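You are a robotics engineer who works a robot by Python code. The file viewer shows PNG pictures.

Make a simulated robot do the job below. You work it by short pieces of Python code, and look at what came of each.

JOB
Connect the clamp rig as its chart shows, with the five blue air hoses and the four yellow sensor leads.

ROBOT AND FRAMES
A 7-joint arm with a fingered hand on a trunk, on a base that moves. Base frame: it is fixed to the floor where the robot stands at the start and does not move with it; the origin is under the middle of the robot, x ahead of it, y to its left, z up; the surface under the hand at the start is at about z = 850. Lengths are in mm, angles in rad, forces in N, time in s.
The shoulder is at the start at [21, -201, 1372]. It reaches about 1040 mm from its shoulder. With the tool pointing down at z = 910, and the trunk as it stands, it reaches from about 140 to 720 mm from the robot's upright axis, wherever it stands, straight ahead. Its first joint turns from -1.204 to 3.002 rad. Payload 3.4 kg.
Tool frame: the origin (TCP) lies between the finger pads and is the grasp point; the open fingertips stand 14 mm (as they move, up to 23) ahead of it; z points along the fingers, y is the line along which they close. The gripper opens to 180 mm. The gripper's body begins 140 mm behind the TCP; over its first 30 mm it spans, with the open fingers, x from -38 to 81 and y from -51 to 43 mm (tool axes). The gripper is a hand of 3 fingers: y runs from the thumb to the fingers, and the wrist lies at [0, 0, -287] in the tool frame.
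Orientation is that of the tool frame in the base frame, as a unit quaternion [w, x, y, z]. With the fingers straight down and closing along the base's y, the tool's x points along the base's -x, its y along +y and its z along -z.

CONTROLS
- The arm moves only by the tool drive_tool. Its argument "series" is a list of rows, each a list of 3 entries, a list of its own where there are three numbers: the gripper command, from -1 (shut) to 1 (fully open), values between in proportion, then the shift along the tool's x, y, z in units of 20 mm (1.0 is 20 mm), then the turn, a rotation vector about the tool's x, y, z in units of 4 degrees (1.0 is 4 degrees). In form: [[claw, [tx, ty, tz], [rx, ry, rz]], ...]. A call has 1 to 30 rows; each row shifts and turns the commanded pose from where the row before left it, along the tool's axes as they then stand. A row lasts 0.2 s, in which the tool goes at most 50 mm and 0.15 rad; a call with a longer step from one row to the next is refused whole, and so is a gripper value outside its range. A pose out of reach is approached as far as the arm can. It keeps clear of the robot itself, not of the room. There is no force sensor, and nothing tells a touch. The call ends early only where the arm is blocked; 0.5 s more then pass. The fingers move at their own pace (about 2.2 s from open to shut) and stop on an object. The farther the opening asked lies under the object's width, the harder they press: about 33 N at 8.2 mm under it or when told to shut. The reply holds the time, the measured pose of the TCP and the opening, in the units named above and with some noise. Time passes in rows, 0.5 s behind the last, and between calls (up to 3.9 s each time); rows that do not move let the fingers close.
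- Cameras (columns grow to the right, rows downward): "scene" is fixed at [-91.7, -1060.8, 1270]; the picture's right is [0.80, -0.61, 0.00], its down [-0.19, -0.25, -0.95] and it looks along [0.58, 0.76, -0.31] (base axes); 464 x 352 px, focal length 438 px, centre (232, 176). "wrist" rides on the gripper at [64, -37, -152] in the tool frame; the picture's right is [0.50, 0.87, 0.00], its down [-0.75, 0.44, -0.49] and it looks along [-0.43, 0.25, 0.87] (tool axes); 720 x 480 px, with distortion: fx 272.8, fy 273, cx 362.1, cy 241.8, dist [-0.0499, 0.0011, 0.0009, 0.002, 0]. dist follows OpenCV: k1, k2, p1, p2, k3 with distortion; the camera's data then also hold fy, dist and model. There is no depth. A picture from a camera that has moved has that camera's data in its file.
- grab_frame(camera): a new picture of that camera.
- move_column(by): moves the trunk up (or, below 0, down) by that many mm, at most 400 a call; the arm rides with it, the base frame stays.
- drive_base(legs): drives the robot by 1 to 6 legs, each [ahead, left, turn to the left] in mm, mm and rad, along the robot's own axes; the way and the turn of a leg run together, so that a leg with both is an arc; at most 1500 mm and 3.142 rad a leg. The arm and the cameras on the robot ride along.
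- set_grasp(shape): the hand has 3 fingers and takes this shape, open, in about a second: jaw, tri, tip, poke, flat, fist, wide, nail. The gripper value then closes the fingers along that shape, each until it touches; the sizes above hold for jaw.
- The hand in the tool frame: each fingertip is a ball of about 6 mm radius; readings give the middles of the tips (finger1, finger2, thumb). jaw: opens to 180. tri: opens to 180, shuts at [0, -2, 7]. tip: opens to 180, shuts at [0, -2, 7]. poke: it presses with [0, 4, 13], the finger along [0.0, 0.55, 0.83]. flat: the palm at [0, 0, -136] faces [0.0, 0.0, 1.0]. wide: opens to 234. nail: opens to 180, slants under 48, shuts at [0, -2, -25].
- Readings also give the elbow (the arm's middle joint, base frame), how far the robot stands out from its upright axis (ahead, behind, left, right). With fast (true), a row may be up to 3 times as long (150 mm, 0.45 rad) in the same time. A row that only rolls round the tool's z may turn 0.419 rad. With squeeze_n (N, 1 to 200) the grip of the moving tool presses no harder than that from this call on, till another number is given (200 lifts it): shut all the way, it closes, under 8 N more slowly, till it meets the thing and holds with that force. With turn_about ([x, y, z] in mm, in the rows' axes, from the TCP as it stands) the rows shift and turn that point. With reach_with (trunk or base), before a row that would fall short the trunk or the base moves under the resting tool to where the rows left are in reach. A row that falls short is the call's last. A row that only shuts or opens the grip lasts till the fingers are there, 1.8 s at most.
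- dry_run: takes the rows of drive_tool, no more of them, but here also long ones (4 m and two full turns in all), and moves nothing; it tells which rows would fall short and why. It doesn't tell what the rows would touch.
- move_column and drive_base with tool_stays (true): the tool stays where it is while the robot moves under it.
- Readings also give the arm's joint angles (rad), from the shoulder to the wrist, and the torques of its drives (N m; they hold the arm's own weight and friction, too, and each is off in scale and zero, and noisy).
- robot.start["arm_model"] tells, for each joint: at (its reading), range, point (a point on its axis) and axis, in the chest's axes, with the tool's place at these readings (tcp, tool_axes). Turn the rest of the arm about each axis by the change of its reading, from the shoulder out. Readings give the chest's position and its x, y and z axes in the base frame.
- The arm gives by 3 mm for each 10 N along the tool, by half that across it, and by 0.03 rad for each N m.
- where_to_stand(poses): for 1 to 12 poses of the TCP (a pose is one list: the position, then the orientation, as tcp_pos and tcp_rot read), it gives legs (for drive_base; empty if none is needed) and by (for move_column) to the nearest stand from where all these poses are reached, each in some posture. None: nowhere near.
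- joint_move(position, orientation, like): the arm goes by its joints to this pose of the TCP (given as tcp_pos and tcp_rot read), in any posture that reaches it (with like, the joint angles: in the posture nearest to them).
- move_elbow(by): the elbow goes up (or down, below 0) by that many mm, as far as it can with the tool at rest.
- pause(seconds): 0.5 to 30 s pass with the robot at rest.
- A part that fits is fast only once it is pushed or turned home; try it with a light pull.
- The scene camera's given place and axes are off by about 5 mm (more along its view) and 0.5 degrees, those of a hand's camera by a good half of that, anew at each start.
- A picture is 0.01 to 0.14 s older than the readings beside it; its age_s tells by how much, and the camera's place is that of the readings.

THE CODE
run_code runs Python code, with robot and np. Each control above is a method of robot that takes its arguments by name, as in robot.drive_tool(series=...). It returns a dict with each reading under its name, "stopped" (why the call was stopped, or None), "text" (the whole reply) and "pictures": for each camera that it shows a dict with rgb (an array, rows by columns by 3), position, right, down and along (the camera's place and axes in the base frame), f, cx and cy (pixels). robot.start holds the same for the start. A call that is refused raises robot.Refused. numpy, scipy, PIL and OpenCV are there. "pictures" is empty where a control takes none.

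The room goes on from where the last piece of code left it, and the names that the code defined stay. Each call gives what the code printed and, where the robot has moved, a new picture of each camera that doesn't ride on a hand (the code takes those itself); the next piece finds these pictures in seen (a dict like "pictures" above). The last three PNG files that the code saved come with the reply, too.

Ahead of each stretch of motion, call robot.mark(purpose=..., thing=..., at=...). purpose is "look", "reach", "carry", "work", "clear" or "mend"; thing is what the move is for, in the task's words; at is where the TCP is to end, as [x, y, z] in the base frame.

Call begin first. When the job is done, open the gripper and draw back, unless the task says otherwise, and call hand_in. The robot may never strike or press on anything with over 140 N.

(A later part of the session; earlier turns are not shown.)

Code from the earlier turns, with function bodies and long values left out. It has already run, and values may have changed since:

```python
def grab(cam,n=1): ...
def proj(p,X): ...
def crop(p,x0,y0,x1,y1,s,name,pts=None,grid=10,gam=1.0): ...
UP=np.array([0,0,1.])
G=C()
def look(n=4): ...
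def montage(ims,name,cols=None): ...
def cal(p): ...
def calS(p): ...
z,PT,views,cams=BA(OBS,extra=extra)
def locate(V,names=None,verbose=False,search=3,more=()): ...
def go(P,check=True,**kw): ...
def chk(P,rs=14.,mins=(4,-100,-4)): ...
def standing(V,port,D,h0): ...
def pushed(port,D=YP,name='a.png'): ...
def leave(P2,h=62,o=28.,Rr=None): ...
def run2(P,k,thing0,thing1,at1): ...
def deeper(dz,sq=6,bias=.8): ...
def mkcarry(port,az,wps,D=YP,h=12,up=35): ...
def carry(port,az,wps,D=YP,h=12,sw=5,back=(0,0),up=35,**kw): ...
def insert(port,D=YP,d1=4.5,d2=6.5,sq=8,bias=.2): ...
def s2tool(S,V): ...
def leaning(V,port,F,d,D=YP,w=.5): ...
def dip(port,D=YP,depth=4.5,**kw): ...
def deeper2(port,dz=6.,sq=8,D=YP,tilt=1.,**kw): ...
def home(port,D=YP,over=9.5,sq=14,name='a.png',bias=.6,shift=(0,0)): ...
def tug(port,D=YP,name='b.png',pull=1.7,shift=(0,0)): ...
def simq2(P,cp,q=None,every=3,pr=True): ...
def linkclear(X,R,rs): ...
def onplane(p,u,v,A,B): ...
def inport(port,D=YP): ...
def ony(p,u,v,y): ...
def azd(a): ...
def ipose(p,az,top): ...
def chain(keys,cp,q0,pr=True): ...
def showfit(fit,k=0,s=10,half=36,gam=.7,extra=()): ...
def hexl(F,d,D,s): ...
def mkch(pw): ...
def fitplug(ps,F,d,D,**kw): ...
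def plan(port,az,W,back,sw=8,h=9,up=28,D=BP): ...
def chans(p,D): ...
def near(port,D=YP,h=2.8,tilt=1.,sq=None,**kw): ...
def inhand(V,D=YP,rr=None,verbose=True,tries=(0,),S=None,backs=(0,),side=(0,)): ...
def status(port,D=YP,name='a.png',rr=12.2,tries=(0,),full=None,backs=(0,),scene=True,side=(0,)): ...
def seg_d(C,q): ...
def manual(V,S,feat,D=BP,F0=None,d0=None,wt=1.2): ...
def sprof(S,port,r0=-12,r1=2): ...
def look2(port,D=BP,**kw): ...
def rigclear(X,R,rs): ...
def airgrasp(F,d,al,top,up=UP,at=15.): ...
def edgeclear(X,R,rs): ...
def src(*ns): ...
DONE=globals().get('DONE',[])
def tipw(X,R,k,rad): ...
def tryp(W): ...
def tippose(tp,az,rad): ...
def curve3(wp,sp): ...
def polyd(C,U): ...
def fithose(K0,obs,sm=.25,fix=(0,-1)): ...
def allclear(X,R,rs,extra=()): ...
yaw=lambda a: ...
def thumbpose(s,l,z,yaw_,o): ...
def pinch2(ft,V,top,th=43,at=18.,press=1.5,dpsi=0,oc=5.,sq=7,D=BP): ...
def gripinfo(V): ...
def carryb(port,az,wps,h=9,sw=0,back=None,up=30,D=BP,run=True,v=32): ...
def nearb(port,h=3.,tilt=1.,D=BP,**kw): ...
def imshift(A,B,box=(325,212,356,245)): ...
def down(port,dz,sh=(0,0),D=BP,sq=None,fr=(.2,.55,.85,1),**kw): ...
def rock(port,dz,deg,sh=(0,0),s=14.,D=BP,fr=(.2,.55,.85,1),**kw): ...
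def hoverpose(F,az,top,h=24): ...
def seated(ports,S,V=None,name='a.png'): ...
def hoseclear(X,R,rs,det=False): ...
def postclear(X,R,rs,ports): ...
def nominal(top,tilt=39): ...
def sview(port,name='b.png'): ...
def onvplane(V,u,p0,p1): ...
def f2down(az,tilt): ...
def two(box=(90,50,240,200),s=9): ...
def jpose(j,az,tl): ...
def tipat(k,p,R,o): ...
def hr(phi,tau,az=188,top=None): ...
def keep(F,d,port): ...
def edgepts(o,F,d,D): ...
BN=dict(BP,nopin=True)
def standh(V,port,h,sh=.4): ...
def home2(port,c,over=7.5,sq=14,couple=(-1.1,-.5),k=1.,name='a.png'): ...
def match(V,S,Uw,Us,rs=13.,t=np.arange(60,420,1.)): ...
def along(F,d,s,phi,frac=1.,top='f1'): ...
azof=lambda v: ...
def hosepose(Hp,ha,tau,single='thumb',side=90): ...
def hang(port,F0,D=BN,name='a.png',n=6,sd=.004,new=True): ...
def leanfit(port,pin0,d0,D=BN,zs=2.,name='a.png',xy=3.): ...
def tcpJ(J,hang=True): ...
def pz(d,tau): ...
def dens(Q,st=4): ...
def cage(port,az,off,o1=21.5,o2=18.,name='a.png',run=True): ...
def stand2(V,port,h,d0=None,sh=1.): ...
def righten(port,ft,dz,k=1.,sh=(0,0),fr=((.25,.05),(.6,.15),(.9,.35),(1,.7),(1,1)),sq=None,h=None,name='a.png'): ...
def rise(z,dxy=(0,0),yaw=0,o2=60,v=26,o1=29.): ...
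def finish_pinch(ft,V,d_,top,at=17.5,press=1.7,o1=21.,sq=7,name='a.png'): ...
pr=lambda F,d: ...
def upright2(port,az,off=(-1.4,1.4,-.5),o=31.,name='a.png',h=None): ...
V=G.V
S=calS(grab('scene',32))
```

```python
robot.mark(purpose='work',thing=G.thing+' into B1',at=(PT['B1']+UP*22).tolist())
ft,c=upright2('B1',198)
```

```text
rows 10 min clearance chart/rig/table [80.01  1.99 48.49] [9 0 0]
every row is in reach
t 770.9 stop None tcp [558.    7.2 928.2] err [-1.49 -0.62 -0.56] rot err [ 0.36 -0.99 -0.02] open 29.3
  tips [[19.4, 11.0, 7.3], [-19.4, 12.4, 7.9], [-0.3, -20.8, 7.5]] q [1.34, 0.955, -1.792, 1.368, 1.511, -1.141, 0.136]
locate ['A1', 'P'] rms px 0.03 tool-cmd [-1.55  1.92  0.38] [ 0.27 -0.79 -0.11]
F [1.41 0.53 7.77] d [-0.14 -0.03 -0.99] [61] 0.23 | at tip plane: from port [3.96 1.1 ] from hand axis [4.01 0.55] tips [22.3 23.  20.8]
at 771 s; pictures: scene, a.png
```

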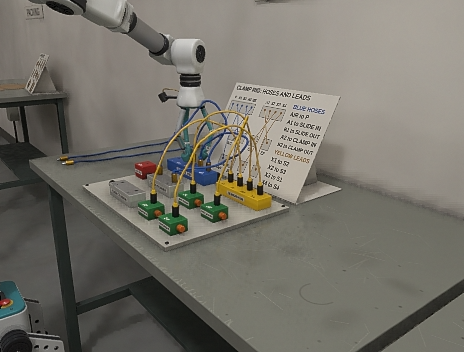

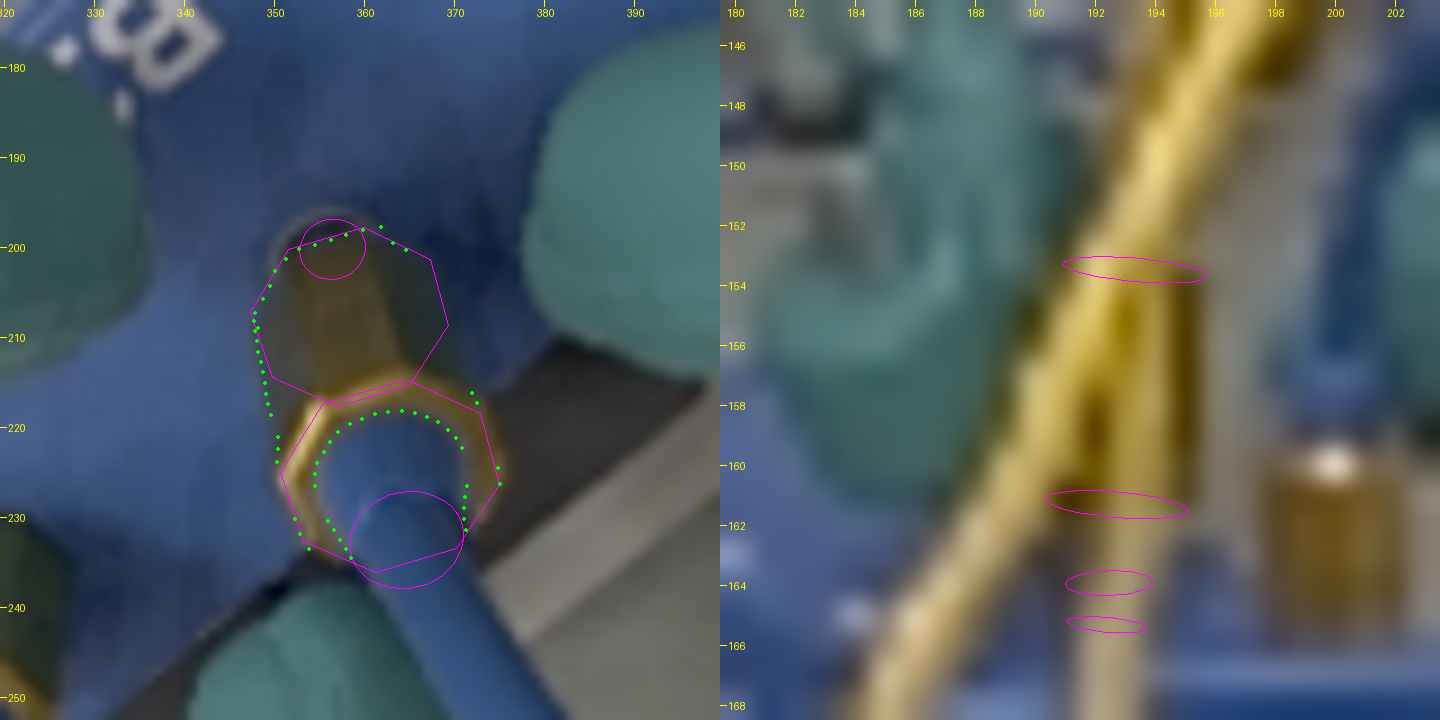

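```python
G.proud=7.8
V=home2('B1',c)
```

```text
t 773.6 stop None tcp [559.1   7.2 923.3] err [0.67 0.43 9.84] rot err [ 0.16 -1.14  0.07] open 12.3
  tips [[10.9, 6.8, 6.9], [-9.5, 3.3, 5.7], [0.6, -8.2, 5.7]] q [1.323, 0.942, -1.785, 1.344, 1.508, -1.131, 0.124]
locate ['A1', 'P'] rms px 0.06 tool-cmd [ 0.1   2.23 10.11] [ 0.23 -1.17 -0.07]
tcp-port [ 0.54 -0.2  26.67] hand sank 5.6 (was proud 7.8), force about 32 N | fit [0.48 0.3  4.42] [-0.12 -0.06 -0.99]
[[10.9  6.8  6.9]
 [-9.5  3.3  5.7]
 [ 0.6 -8.2  5.7]] [12.8 10.1  8.2]
at 774 s; pictures: scene, a.png
```

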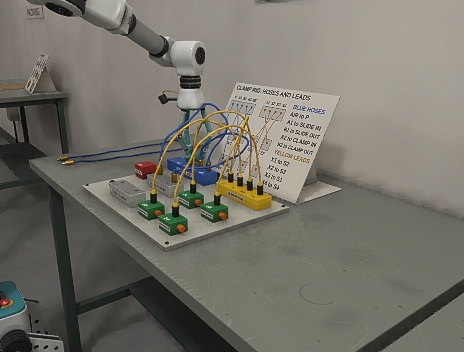

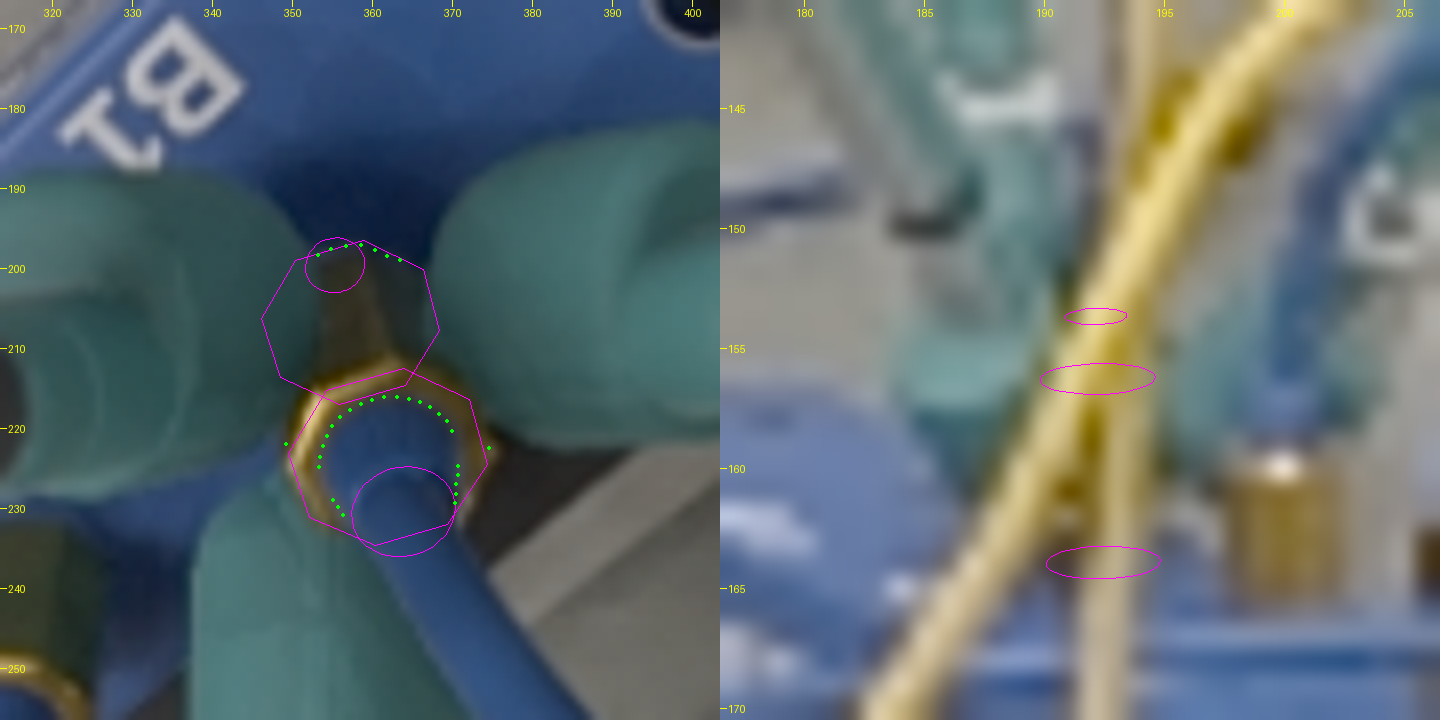

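```python
go([(G.x+np.array([-3.2,-1.4,1.5])*t,G.R,0.) for t in(.4,.8,1,1)])
V=pushed('B1',BN);print(V['tips'])
```

```text
t 774.8 stop None tcp [557.5   6.3 921.9] err [2.27 0.93 6.94] rot err [ 0.34 -1.28 -0.18] open 12.4
  tips [[12.4, 7.0, 6.7], [-7.8, 5.7, 5.7], [-0.9, -8.0, 5.7]] q [1.321, 0.951, -1.785, 1.354, 1.504, -1.129, 0.129]
locate ['A1', 'P'] rms px 0.04 tool-cmd [1.57 2.68 8.26] [ 0.19 -1.19 -0.15]
tcp-port [-1.2  -1.15 26.32] hand sank 5.9 (was proud 7.8), force about 26 N | fit [-0.05  2.57  7.65] [-0.01 -0.03 -1.  ]
[[12.4  7.   6.7]
 [-7.8  5.7  5.7]
 [-0.9 -8.   5.7]]
at 775 s; pictures: scene, a.png
```

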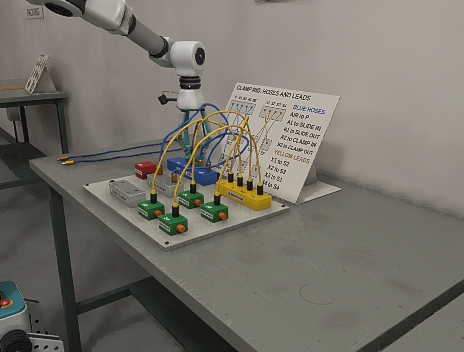

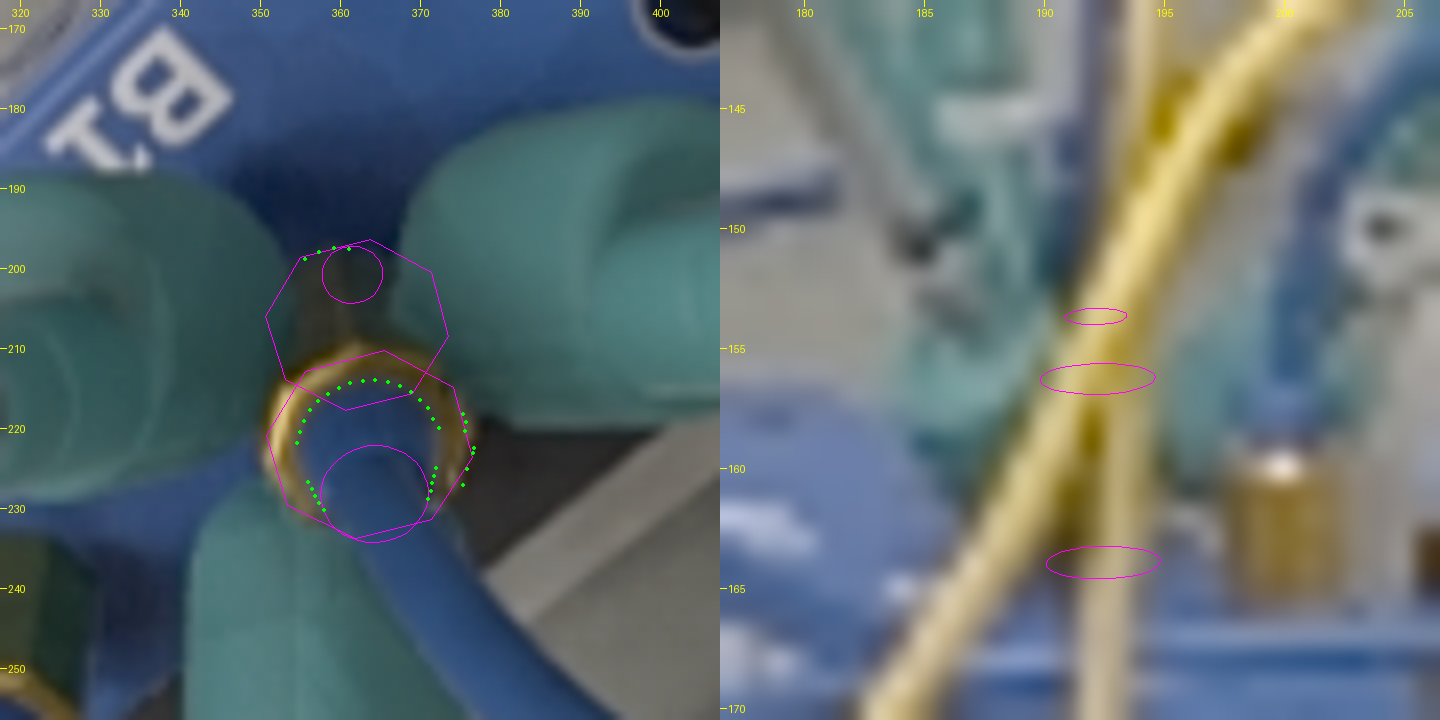

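```python
V=locate(cal(look(8)));G.V=V
for h in(0,2,4,6):
    ft,c=stand2(V,'B1',h,None,sh=4.)
S=calS(grab('scene',64));u=proj(S,PT['B1'])[0].round()
montage([crop(V,330,180,395,245,11,None,gam=.55),crop(S,int(u[0]-10),int(u[1]-14),int(u[0]+12),int(u[1]+6),34,None,grid=2,gam=.7)],'a.png')
print(proj(S,np.array([PT['B1']+UP*h+[-4,-6,0] for h in(0,2,4)])),proj(S,PT['A2']+[-4,-6,0]))
crop(V,0,0,720,480,2,'b.png',grid=50,gam=.8)
```

```text
locate ['A1', 'P'] rms px 0.04 tool-cmd [1.56 2.68 8.25] [ 0.19 -1.19 -0.15]
F [-0.02  2.01  7.35] d [-0.01 -0.05 -1.  ] [41] 0.4 | at tip plane: from port [0.09 2.62] from hand axis [1.25 3.78] tips [14.2  9.7  8.1]
F [-0.02  2.06  7.35] d [-0.01 -0.05 -1.  ] [41] 0.41 | at tip plane: from port [0.09 2.64] from hand axis [1.25 3.81] tips [14.2  9.7  8.1]
F [-0.05  1.99  7.24] d [-0.01 -0.05 -1.  ] [41] 0.4 | at tip plane: from port [0.1 2.6] from hand axis [1.25 3.76] tips [14.2  9.7  8.1]
F [-0.07  2.18  7.51] d [-0.01 -0.05 -1.  ] [41] 0.42 | at tip plane: from port [0.04 2.72] from hand axis [1.19 3.88] tips [14.2  9.7  8.1]
[[192.39 164.63]
 [192.37 163.99]
 [192.35 163.34]] [[199.92 167.79]]
at 775 s; pictures: a.png, b.png
```

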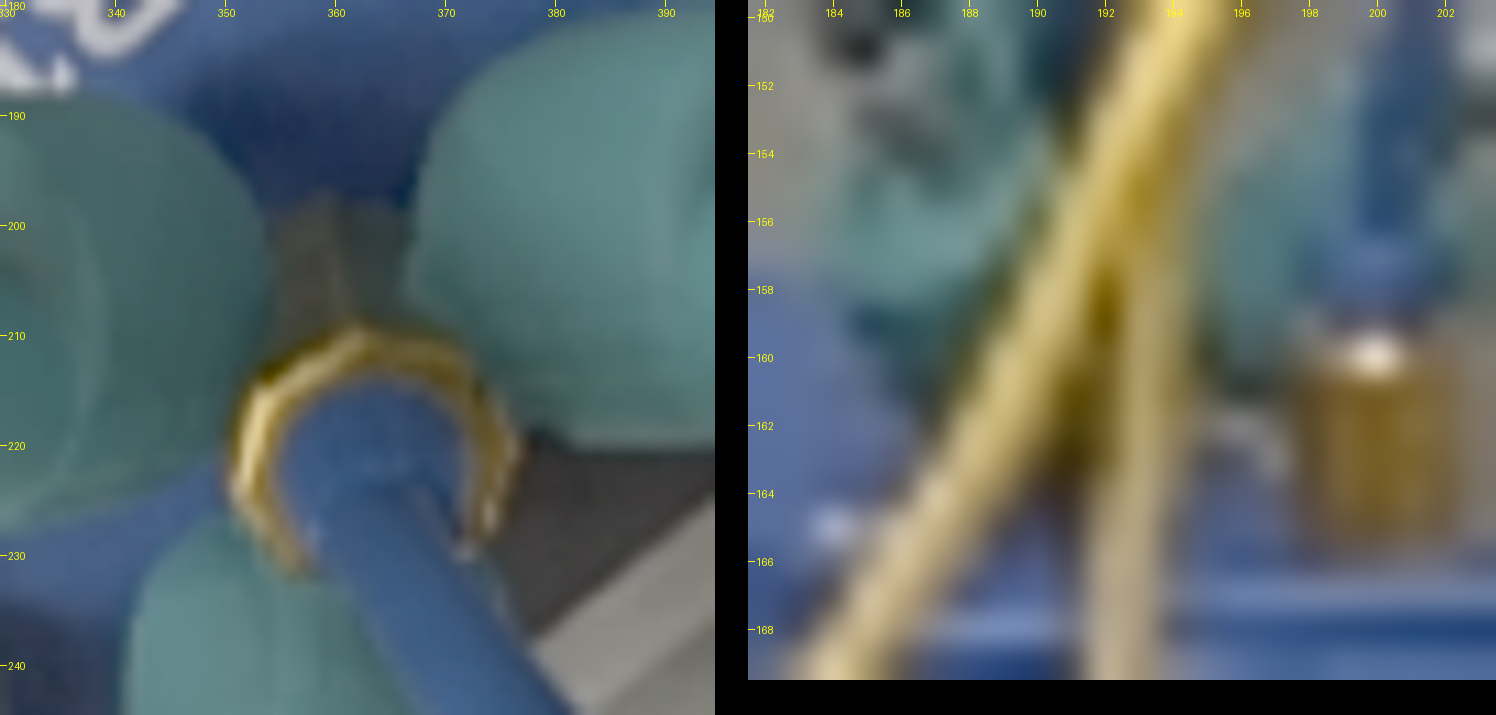

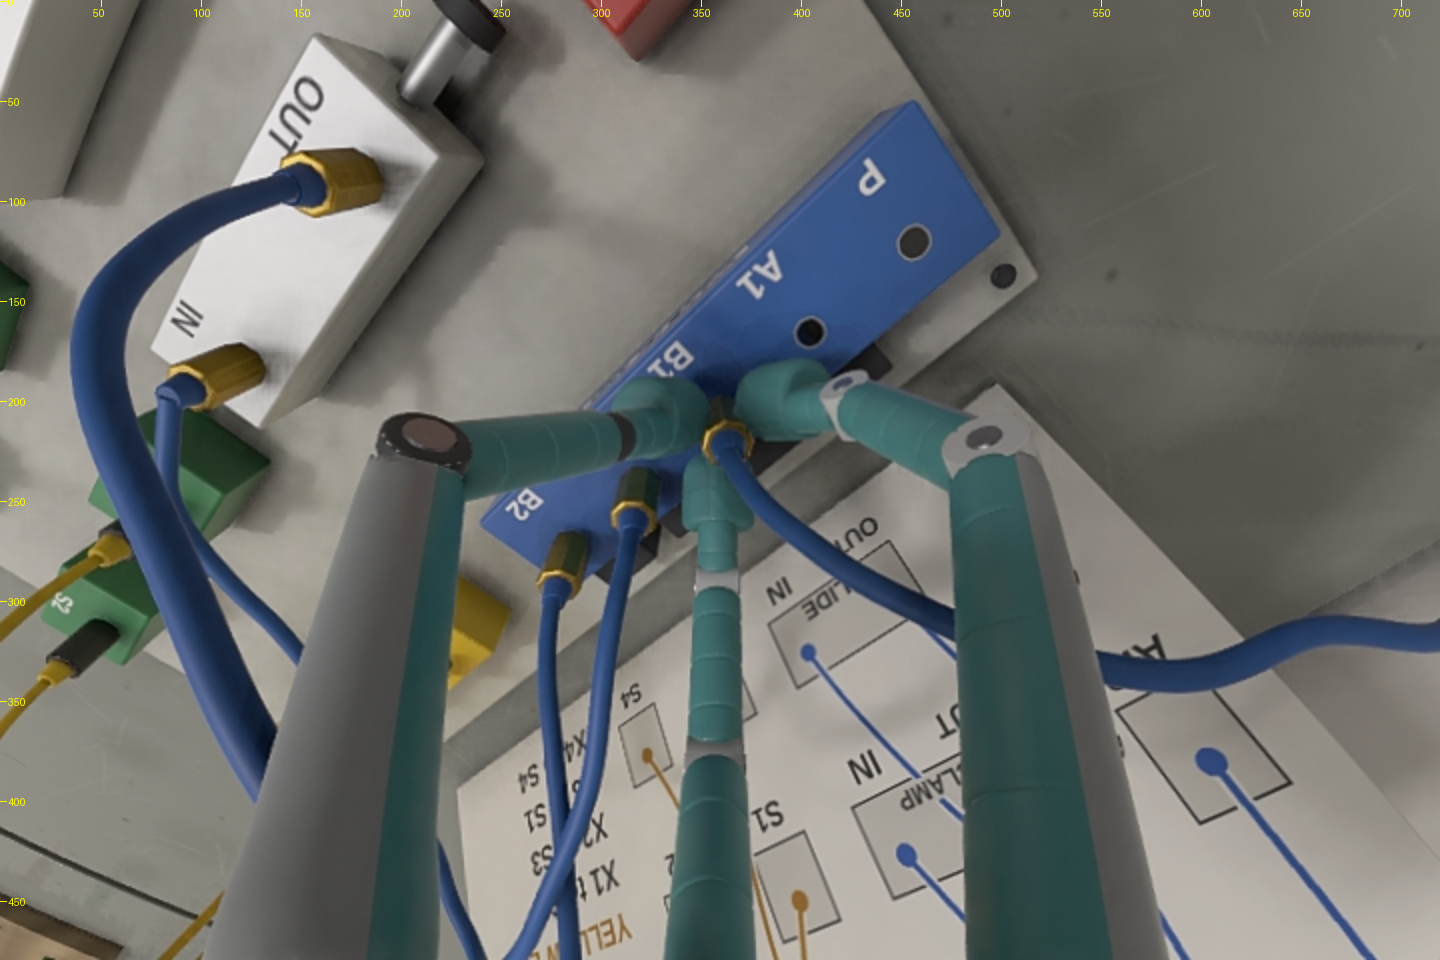

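```python
X0=G.x.copy()
go([(X0+np.array(a),G.R,0.) for a in((.8,-1.2,-.5),(1.8,-2.0,-1.),(2.6,-1.2,-1.5),(1.8,-.8,-1.5),(1.8,-.8,-1.5))])
V=pushed('B1',BN);print(V['tips'])
S=calS(grab('scene',64));u=proj(S,PT['B1'])[0].round()
montage([crop(V,330,180,395,245,11,None,gam=.55),crop(S,int(u[0]-10),int(u[1]-14),int(u[0]+12),int(u[1]+6),34,None,grid=2,gam=.7)],'b.png')
```

```text
t 776.6 stop None tcp [557.    4.8 919.7] err [-0.03  0.23  6.24] rot err [ 0.39 -1.02  0.14] open 12.4
  tips [[13.2, 6.0, 7.4], [-7.1, 5.5, 6.2], [-0.9, -8.0, 5.7]] q [1.325, 0.937, -1.803, 1.33, 1.52, -1.117, 0.115]
locate ['A1', 'P'] rms px 0.02 tool-cmd [0.73 2.57 8.22] [ 0.26 -1.09 -0.08]
tcp-port [-0.24 -2.06 24.78] hand sank 7.5 (was proud 7.8), force about 26 N | fit [0.22 0.21 3.2 ] [-0.06 -0.05 -1.  ]
[[13.2  6.   7.4]
 [-7.1  5.5  6.2]
 [-0.9 -8.   5.7]]
at 777 s; pictures: scene, a.png, b.png
```

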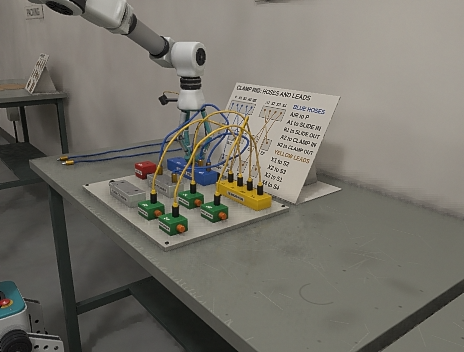

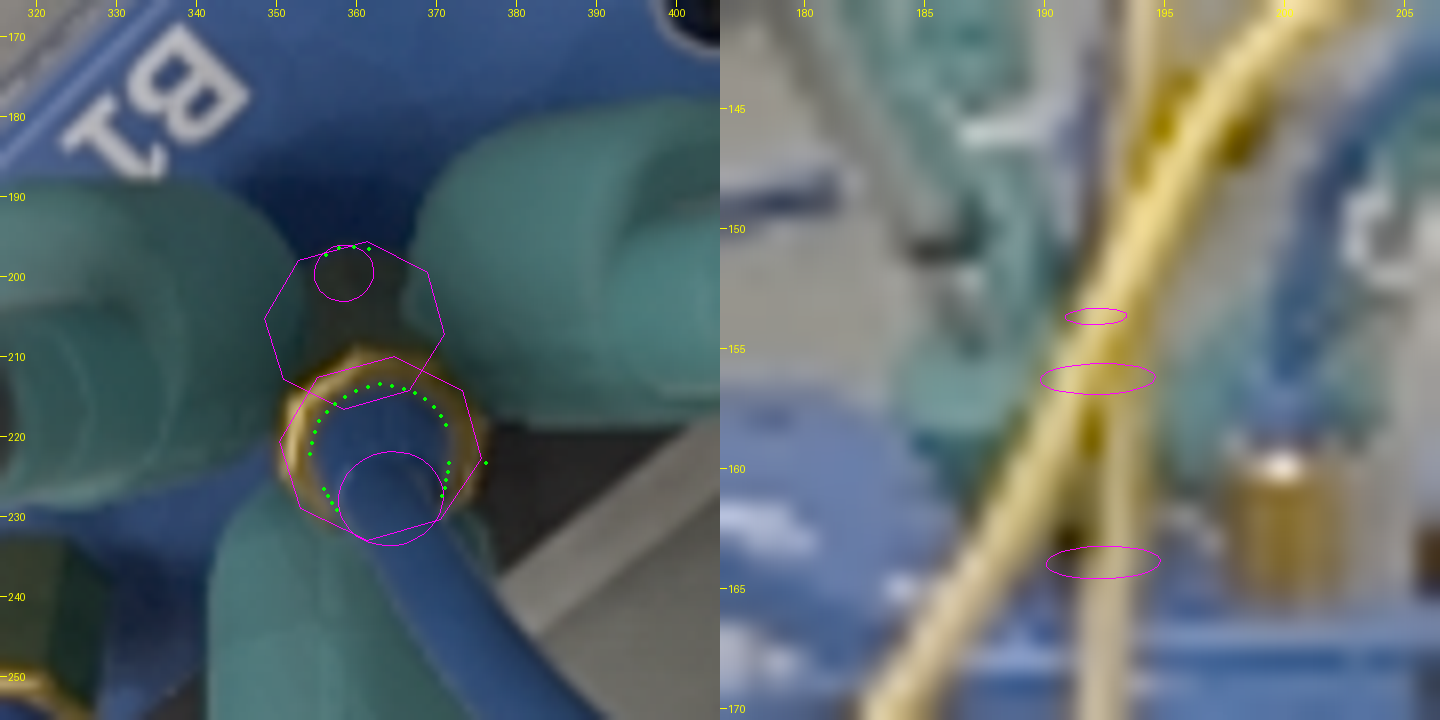

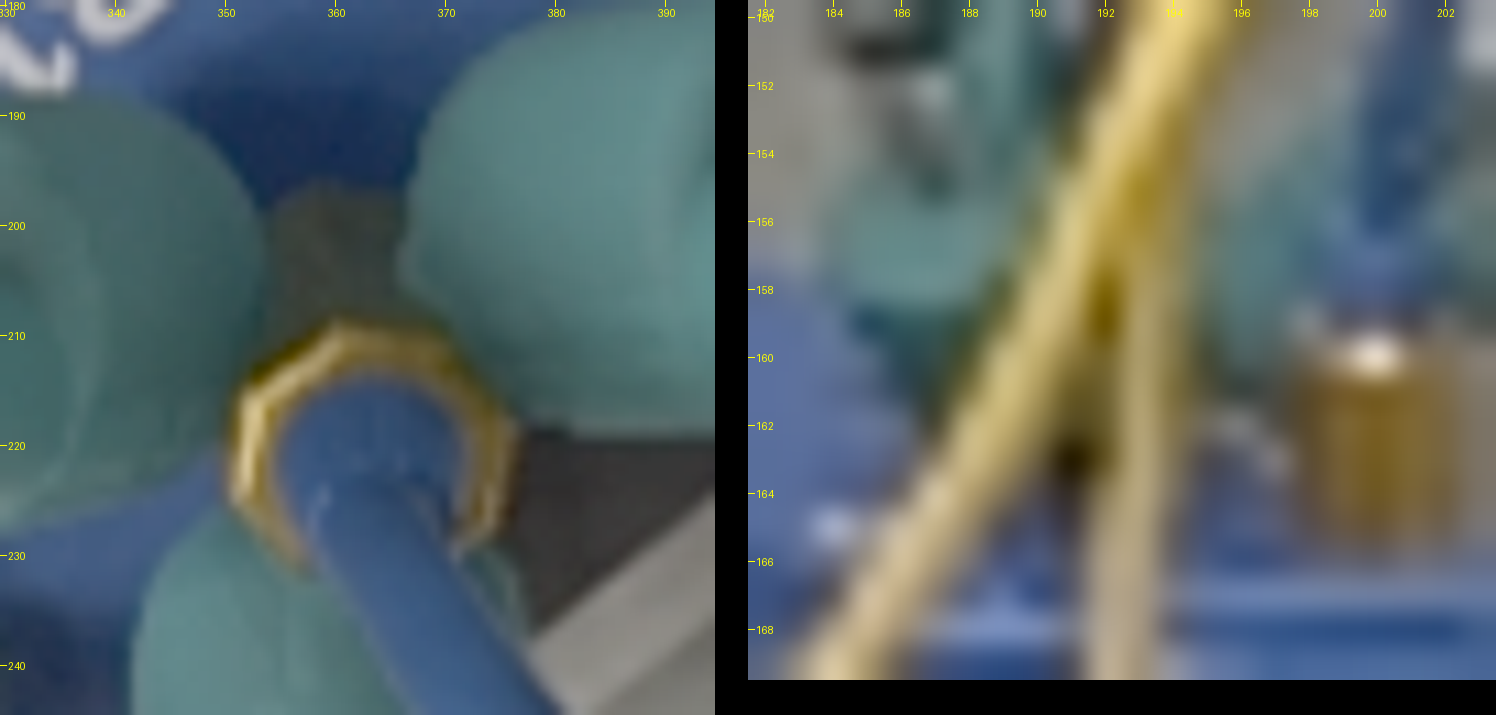

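```python
X0=G.x.copy()
go([(X0+np.array(a),G.R,0.) for a in((-.5,-1.,-.5),(-1.2,-1.9,-1.4),(-.8,-1.6,-2.4),(-.6,-1.4,-2.6))])
V=pushed('B1',BN);print(V['tips'])
S=calS(grab('scene',64));u=proj(S,PT['B1'])[0].round()
montage([crop(V,330,180,395,245,11,None,gam=.55),crop(S,int(u[0]-10),int(u[1]-14),int(u[0]+12),int(u[1]+6),34,None,grid=2,gam=.7)],'b.png')
```

```text
t 778.1 stop None tcp [558.6   5.4 918. ] err [2.17 2.23 7.14] rot err [ 0.46 -0.93  0.14] open 10.8
  tips [[11.7, 8.0, 7.8], [-8.0, 6.9, 5.7], [-0.9, -8.0, 5.7]] q [1.319, 0.937, -1.803, 1.325, 1.522, -1.112, 0.112]
locate ['A1', 'P'] rms px 0.07 tool-cmd [0.82 3.24 8.36] [ 0.36 -1.02 -0.02]
tcp-port [-0.75 -2.79 22.33] hand sank 9.9 (was proud 7.8), force about 27 N | fit [0.09 0.21 1.42] [-0.06 -0.01 -1.  ]
[[11.7  8.   7.8]
 [-8.   6.9  5.7]
 [-0.9 -8.   5.7]]
at 778 s; pictures: scene, a.png, b.png
```

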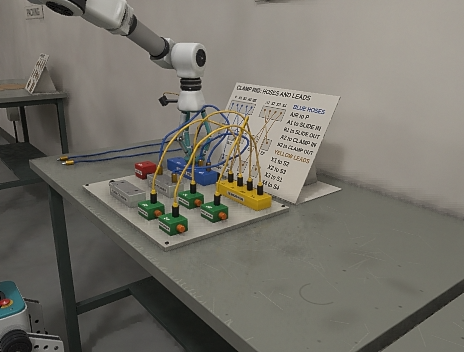

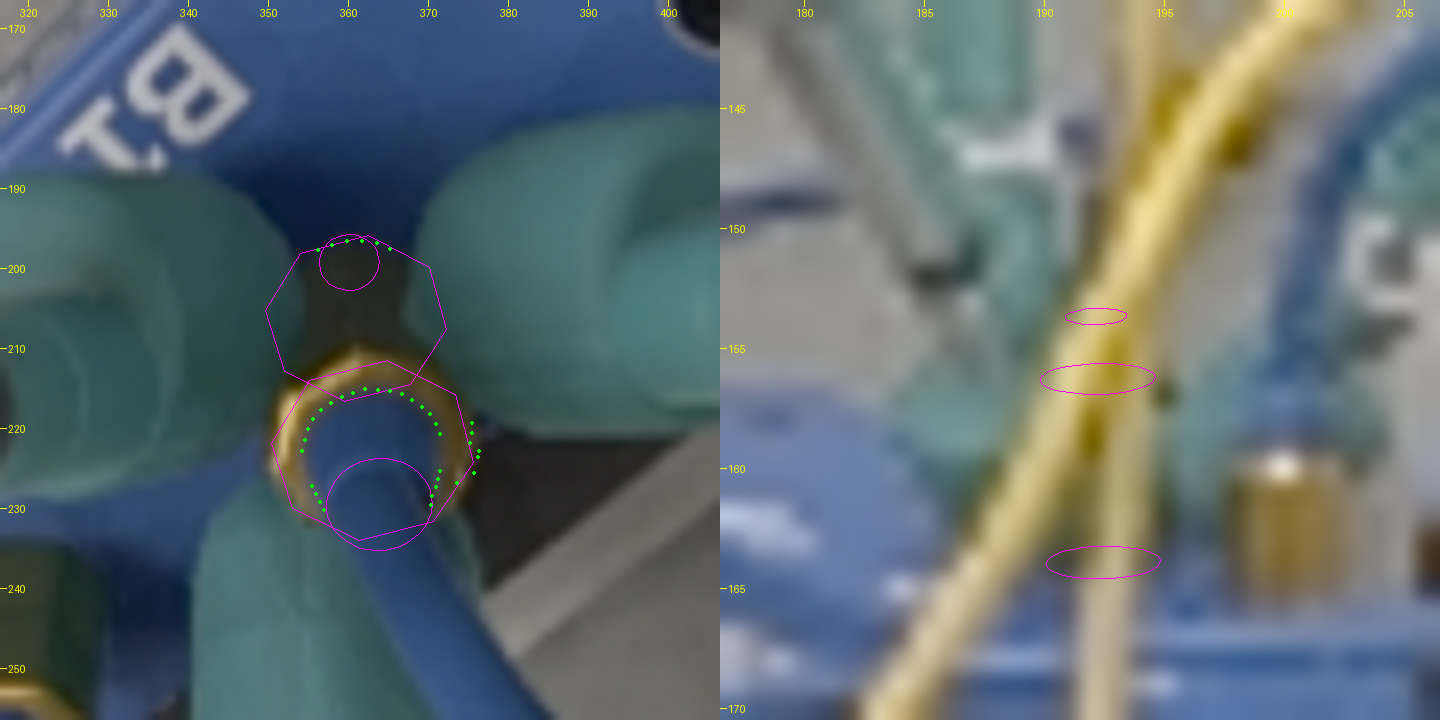

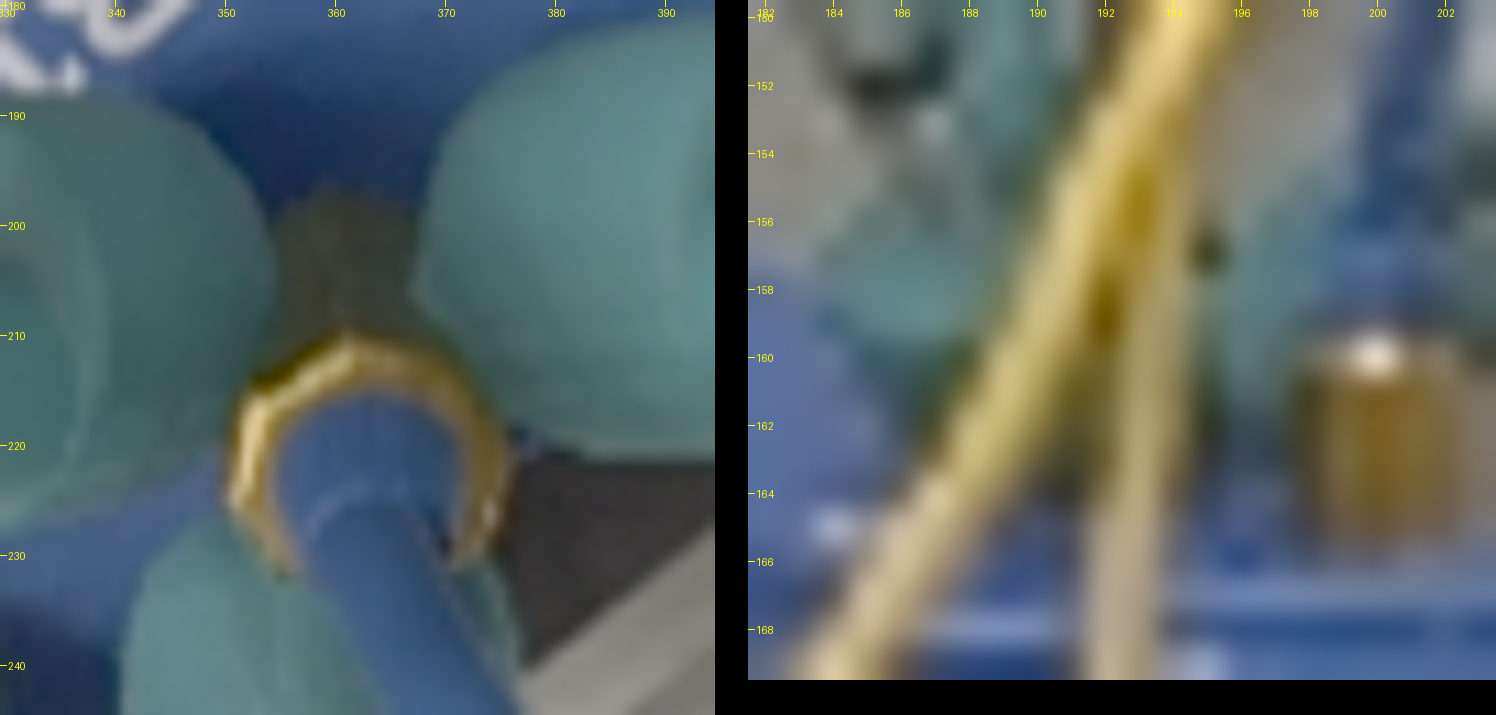

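```python
X0=G.x.copy()
go([(X0+np.array(a),G.R,0.) for a in((-.8,.2,-.5),(-1.6,.5,-1.3),(-1.4,.5,-2.0),(-1.2,.5,-2.0))])
V=pushed('B1',BN);print(V['tips'])
S=calS(grab('scene',64));u=proj(S,PT['B1'])[0].round()
montage([crop(V,330,180,395,245,11,None,gam=.55),crop(S,int(u[0]-10),int(u[1]-14),int(u[0]+12),int(u[1]+6),34,None,grid=2,gam=.7)],'b.png')
```

```text
t 779.5 stop None tcp [556.5   6.1 915.4] err [1.27 2.43 6.54] rot err [ 0.39 -1.02  0.14] open 12.0
  tips [[10.9, 7.3, 6.1], [-8.0, 6.9, 5.7], [-0.9, -8.0, 5.7]] q [1.318, 0.939, -1.803, 1.332, 1.517, -1.108, 0.117]
locate ['A1', 'P'] rms px 0.06 tool-cmd [1.   3.1  8.72] [ 0.32 -1.14 -0.05]
tcp-port [-1.77 -2.43 20.68] hand sank 11.6 (was proud 7.8), force about 28 N | fit [ 0.04  0.06 -0.49] [-0.04  0.   -1.  ]
[[10.9  7.3  6.1]
 [-8.   6.9  5.7]
 [-0.9 -8.   5.7]]
at 780 s; pictures: scene, a.png, b.png
```

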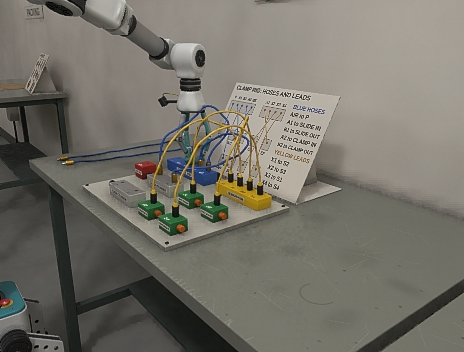

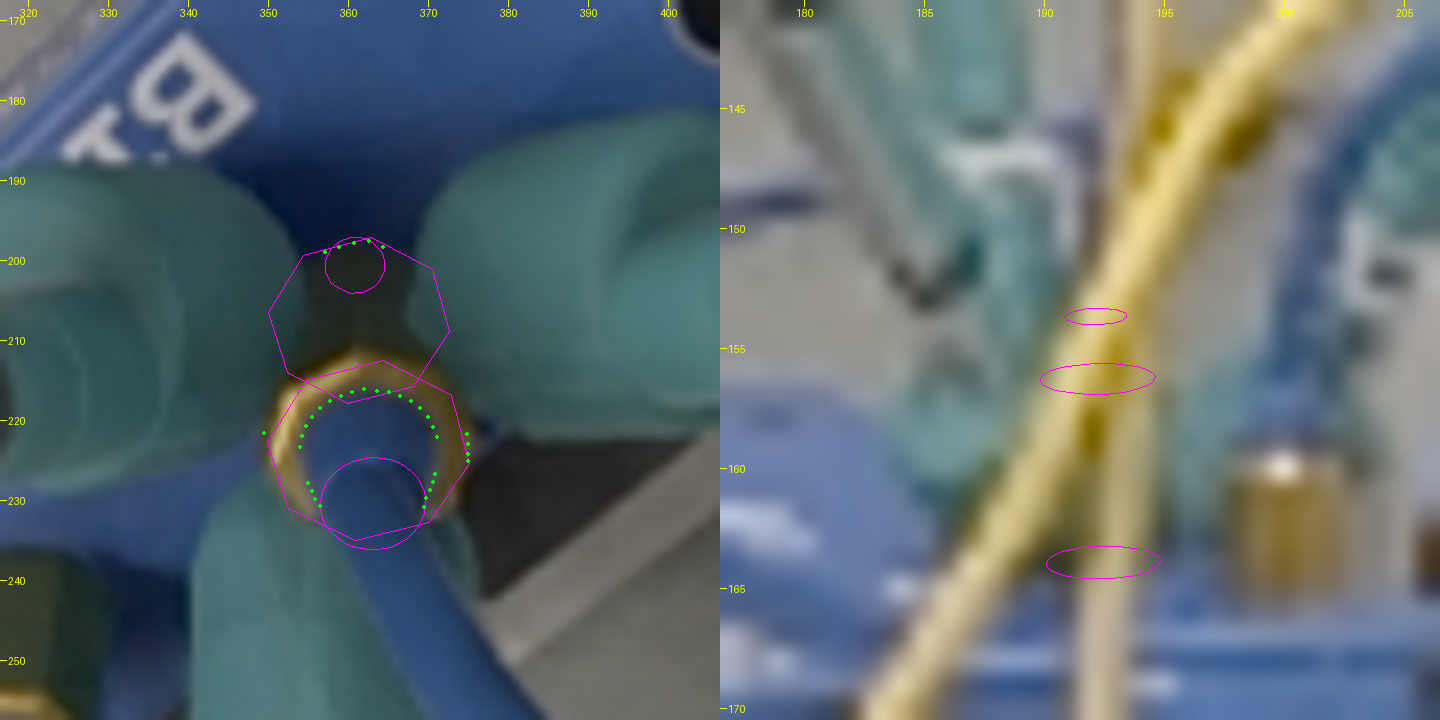

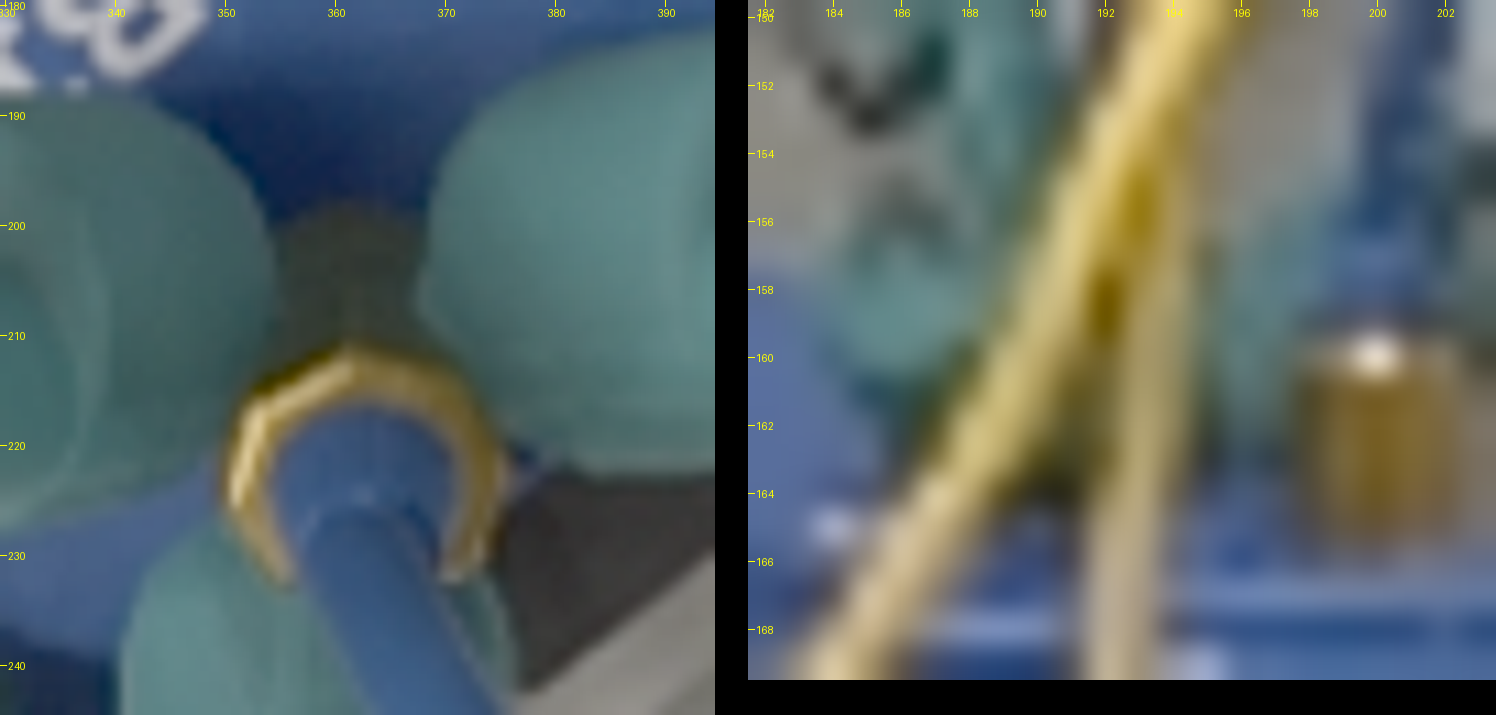

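```python
tug('B1',BN,pull=2,shift=(3.2,2.4))
```

```text
t 780.8 stop None tcp [556.4   6.9 919.7] err [-2.03  0.83 -1.47] rot err [ 0.24 -0.63 -0.18] open 11.0
  tips [[10.7, 7.9, 7.2], [-8.4, 6.1, 7.1], [-0.9, -8.0, 5.7]] q [1.325, 0.944, -1.801, 1.354, 1.508, -1.124, 0.136]
locate ['A1', 'P'] rms px 0.04 tool-cmd [-2.2   1.4  -1.32] [ 0.19 -0.67 -0.11]
tcp-port [-1.76 -1.74 22.95] hand sank 9.3 (was proud 7.8), force about -6 N | fit [ 0.01  0.18 -0.26] [-0.04 -0.01 -1.  ]
rose by 2.3 under the pull
at 781 s; pictures: scene, b.png
```

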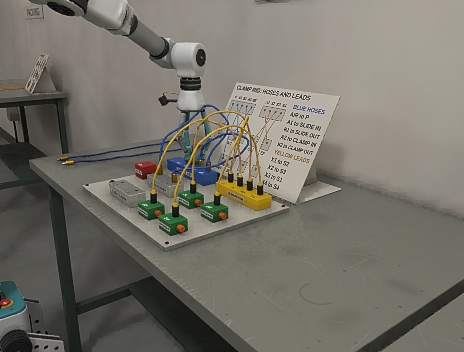

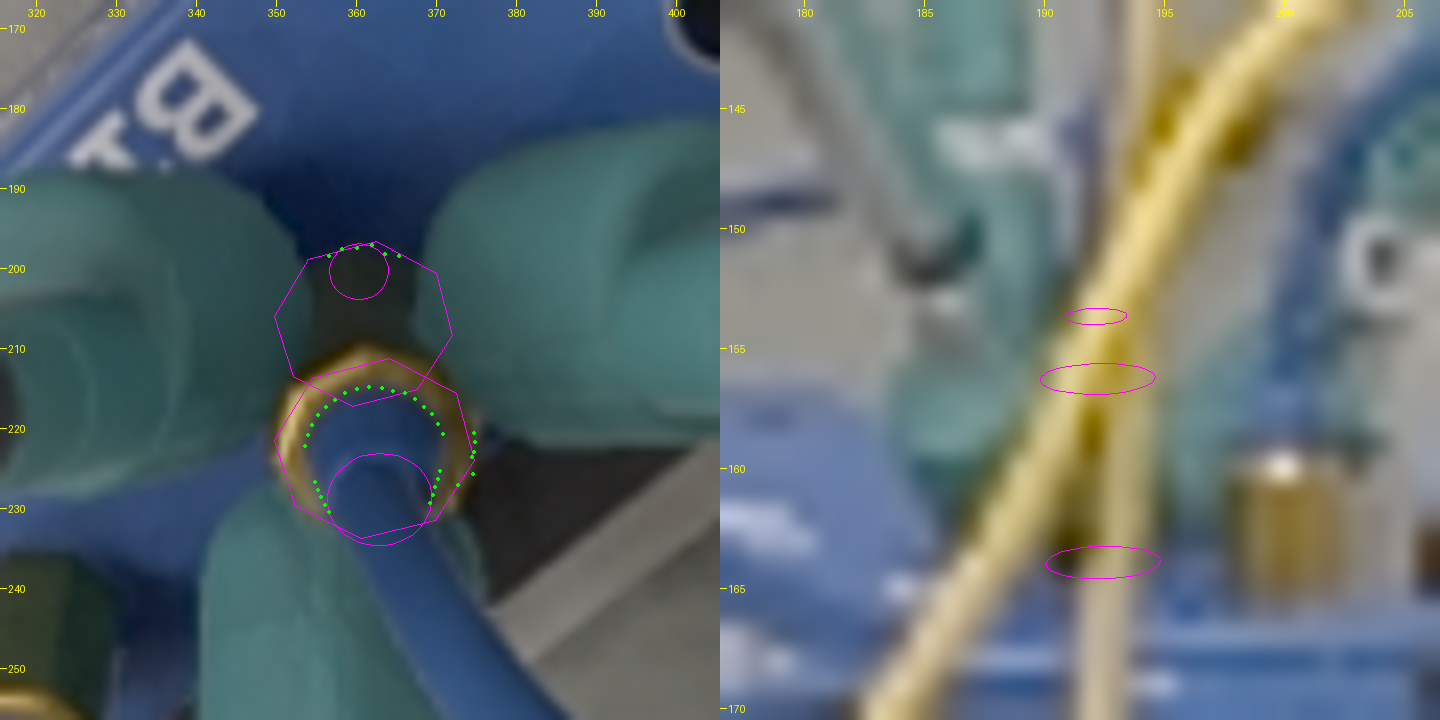

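```python
DONE.append('B1')
P=rise(1060,(3,8),0,o2=29)
for x,R,o in P: print(x.round(),hoseclear(x,R,21))
if chk(P,21):
    robot.mark(purpose='clear',thing=G.thing,at=P[-1][0].tolist())
    go(P,squeeze_n=4)
    V,S=two((130,70,260,200),10)
```

```text
[558.   6. 920.] {'h1': [51, 19, 31, 67, 133], 'h2': [91, 41, 45, 18, 67]}
[558.   6. 931.] {'h1': [49, 18, 28, 75, 141], 'h2': [89, 41, 41, 18, 68]}
[558.   6. 955.] {'h1': [50, 20, 30, 93, 157], 'h2': [89, 40, 32, 20, 73]}
[559.   7. 978.] {'h1': [56, 27, 35, 112, 174], 'h2': [88, 40, 24, 28, 81]}
[ 559.    8. 1002.] {'h1': [65, 36, 44, 132, 192], 'h2': [93, 42, 17, 43, 93]}
[ 560.   10. 1025.] {'h1': [77, 50, 58, 153, 210], 'h2': [95, 45, 18, 61, 107]}
[ 561.   13. 1048.] {'h1': [92, 66, 74, 174, 229], 'h2': [94, 49, 25, 81, 124]}
[ 561.   14. 1060.] {'h1': [100, 74, 82, 185, 238], 'h2': [93, 52, 28, 91, 133]}
rows 8 min clearance chart/rig/table [76.32  9.11 55.61] [0 0 0]
every row is in reach
t 783.0 stop None tcp [ 558.9   14.4 1059.7] err [-2.53  0.33 -0.3 ] rot err [ 0.27 -0.79 -0.02] open 29.4
  tips [[18.7, 10.5, 6.9], [-18.0, 11.0, 8.0], [-0.8, -20.6, 8.1]] q [1.511, 1.044, -1.712, 1.527, 1.545, -1.379, 0.183]
at 783 s; pictures: scene, a.png, b.png
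```

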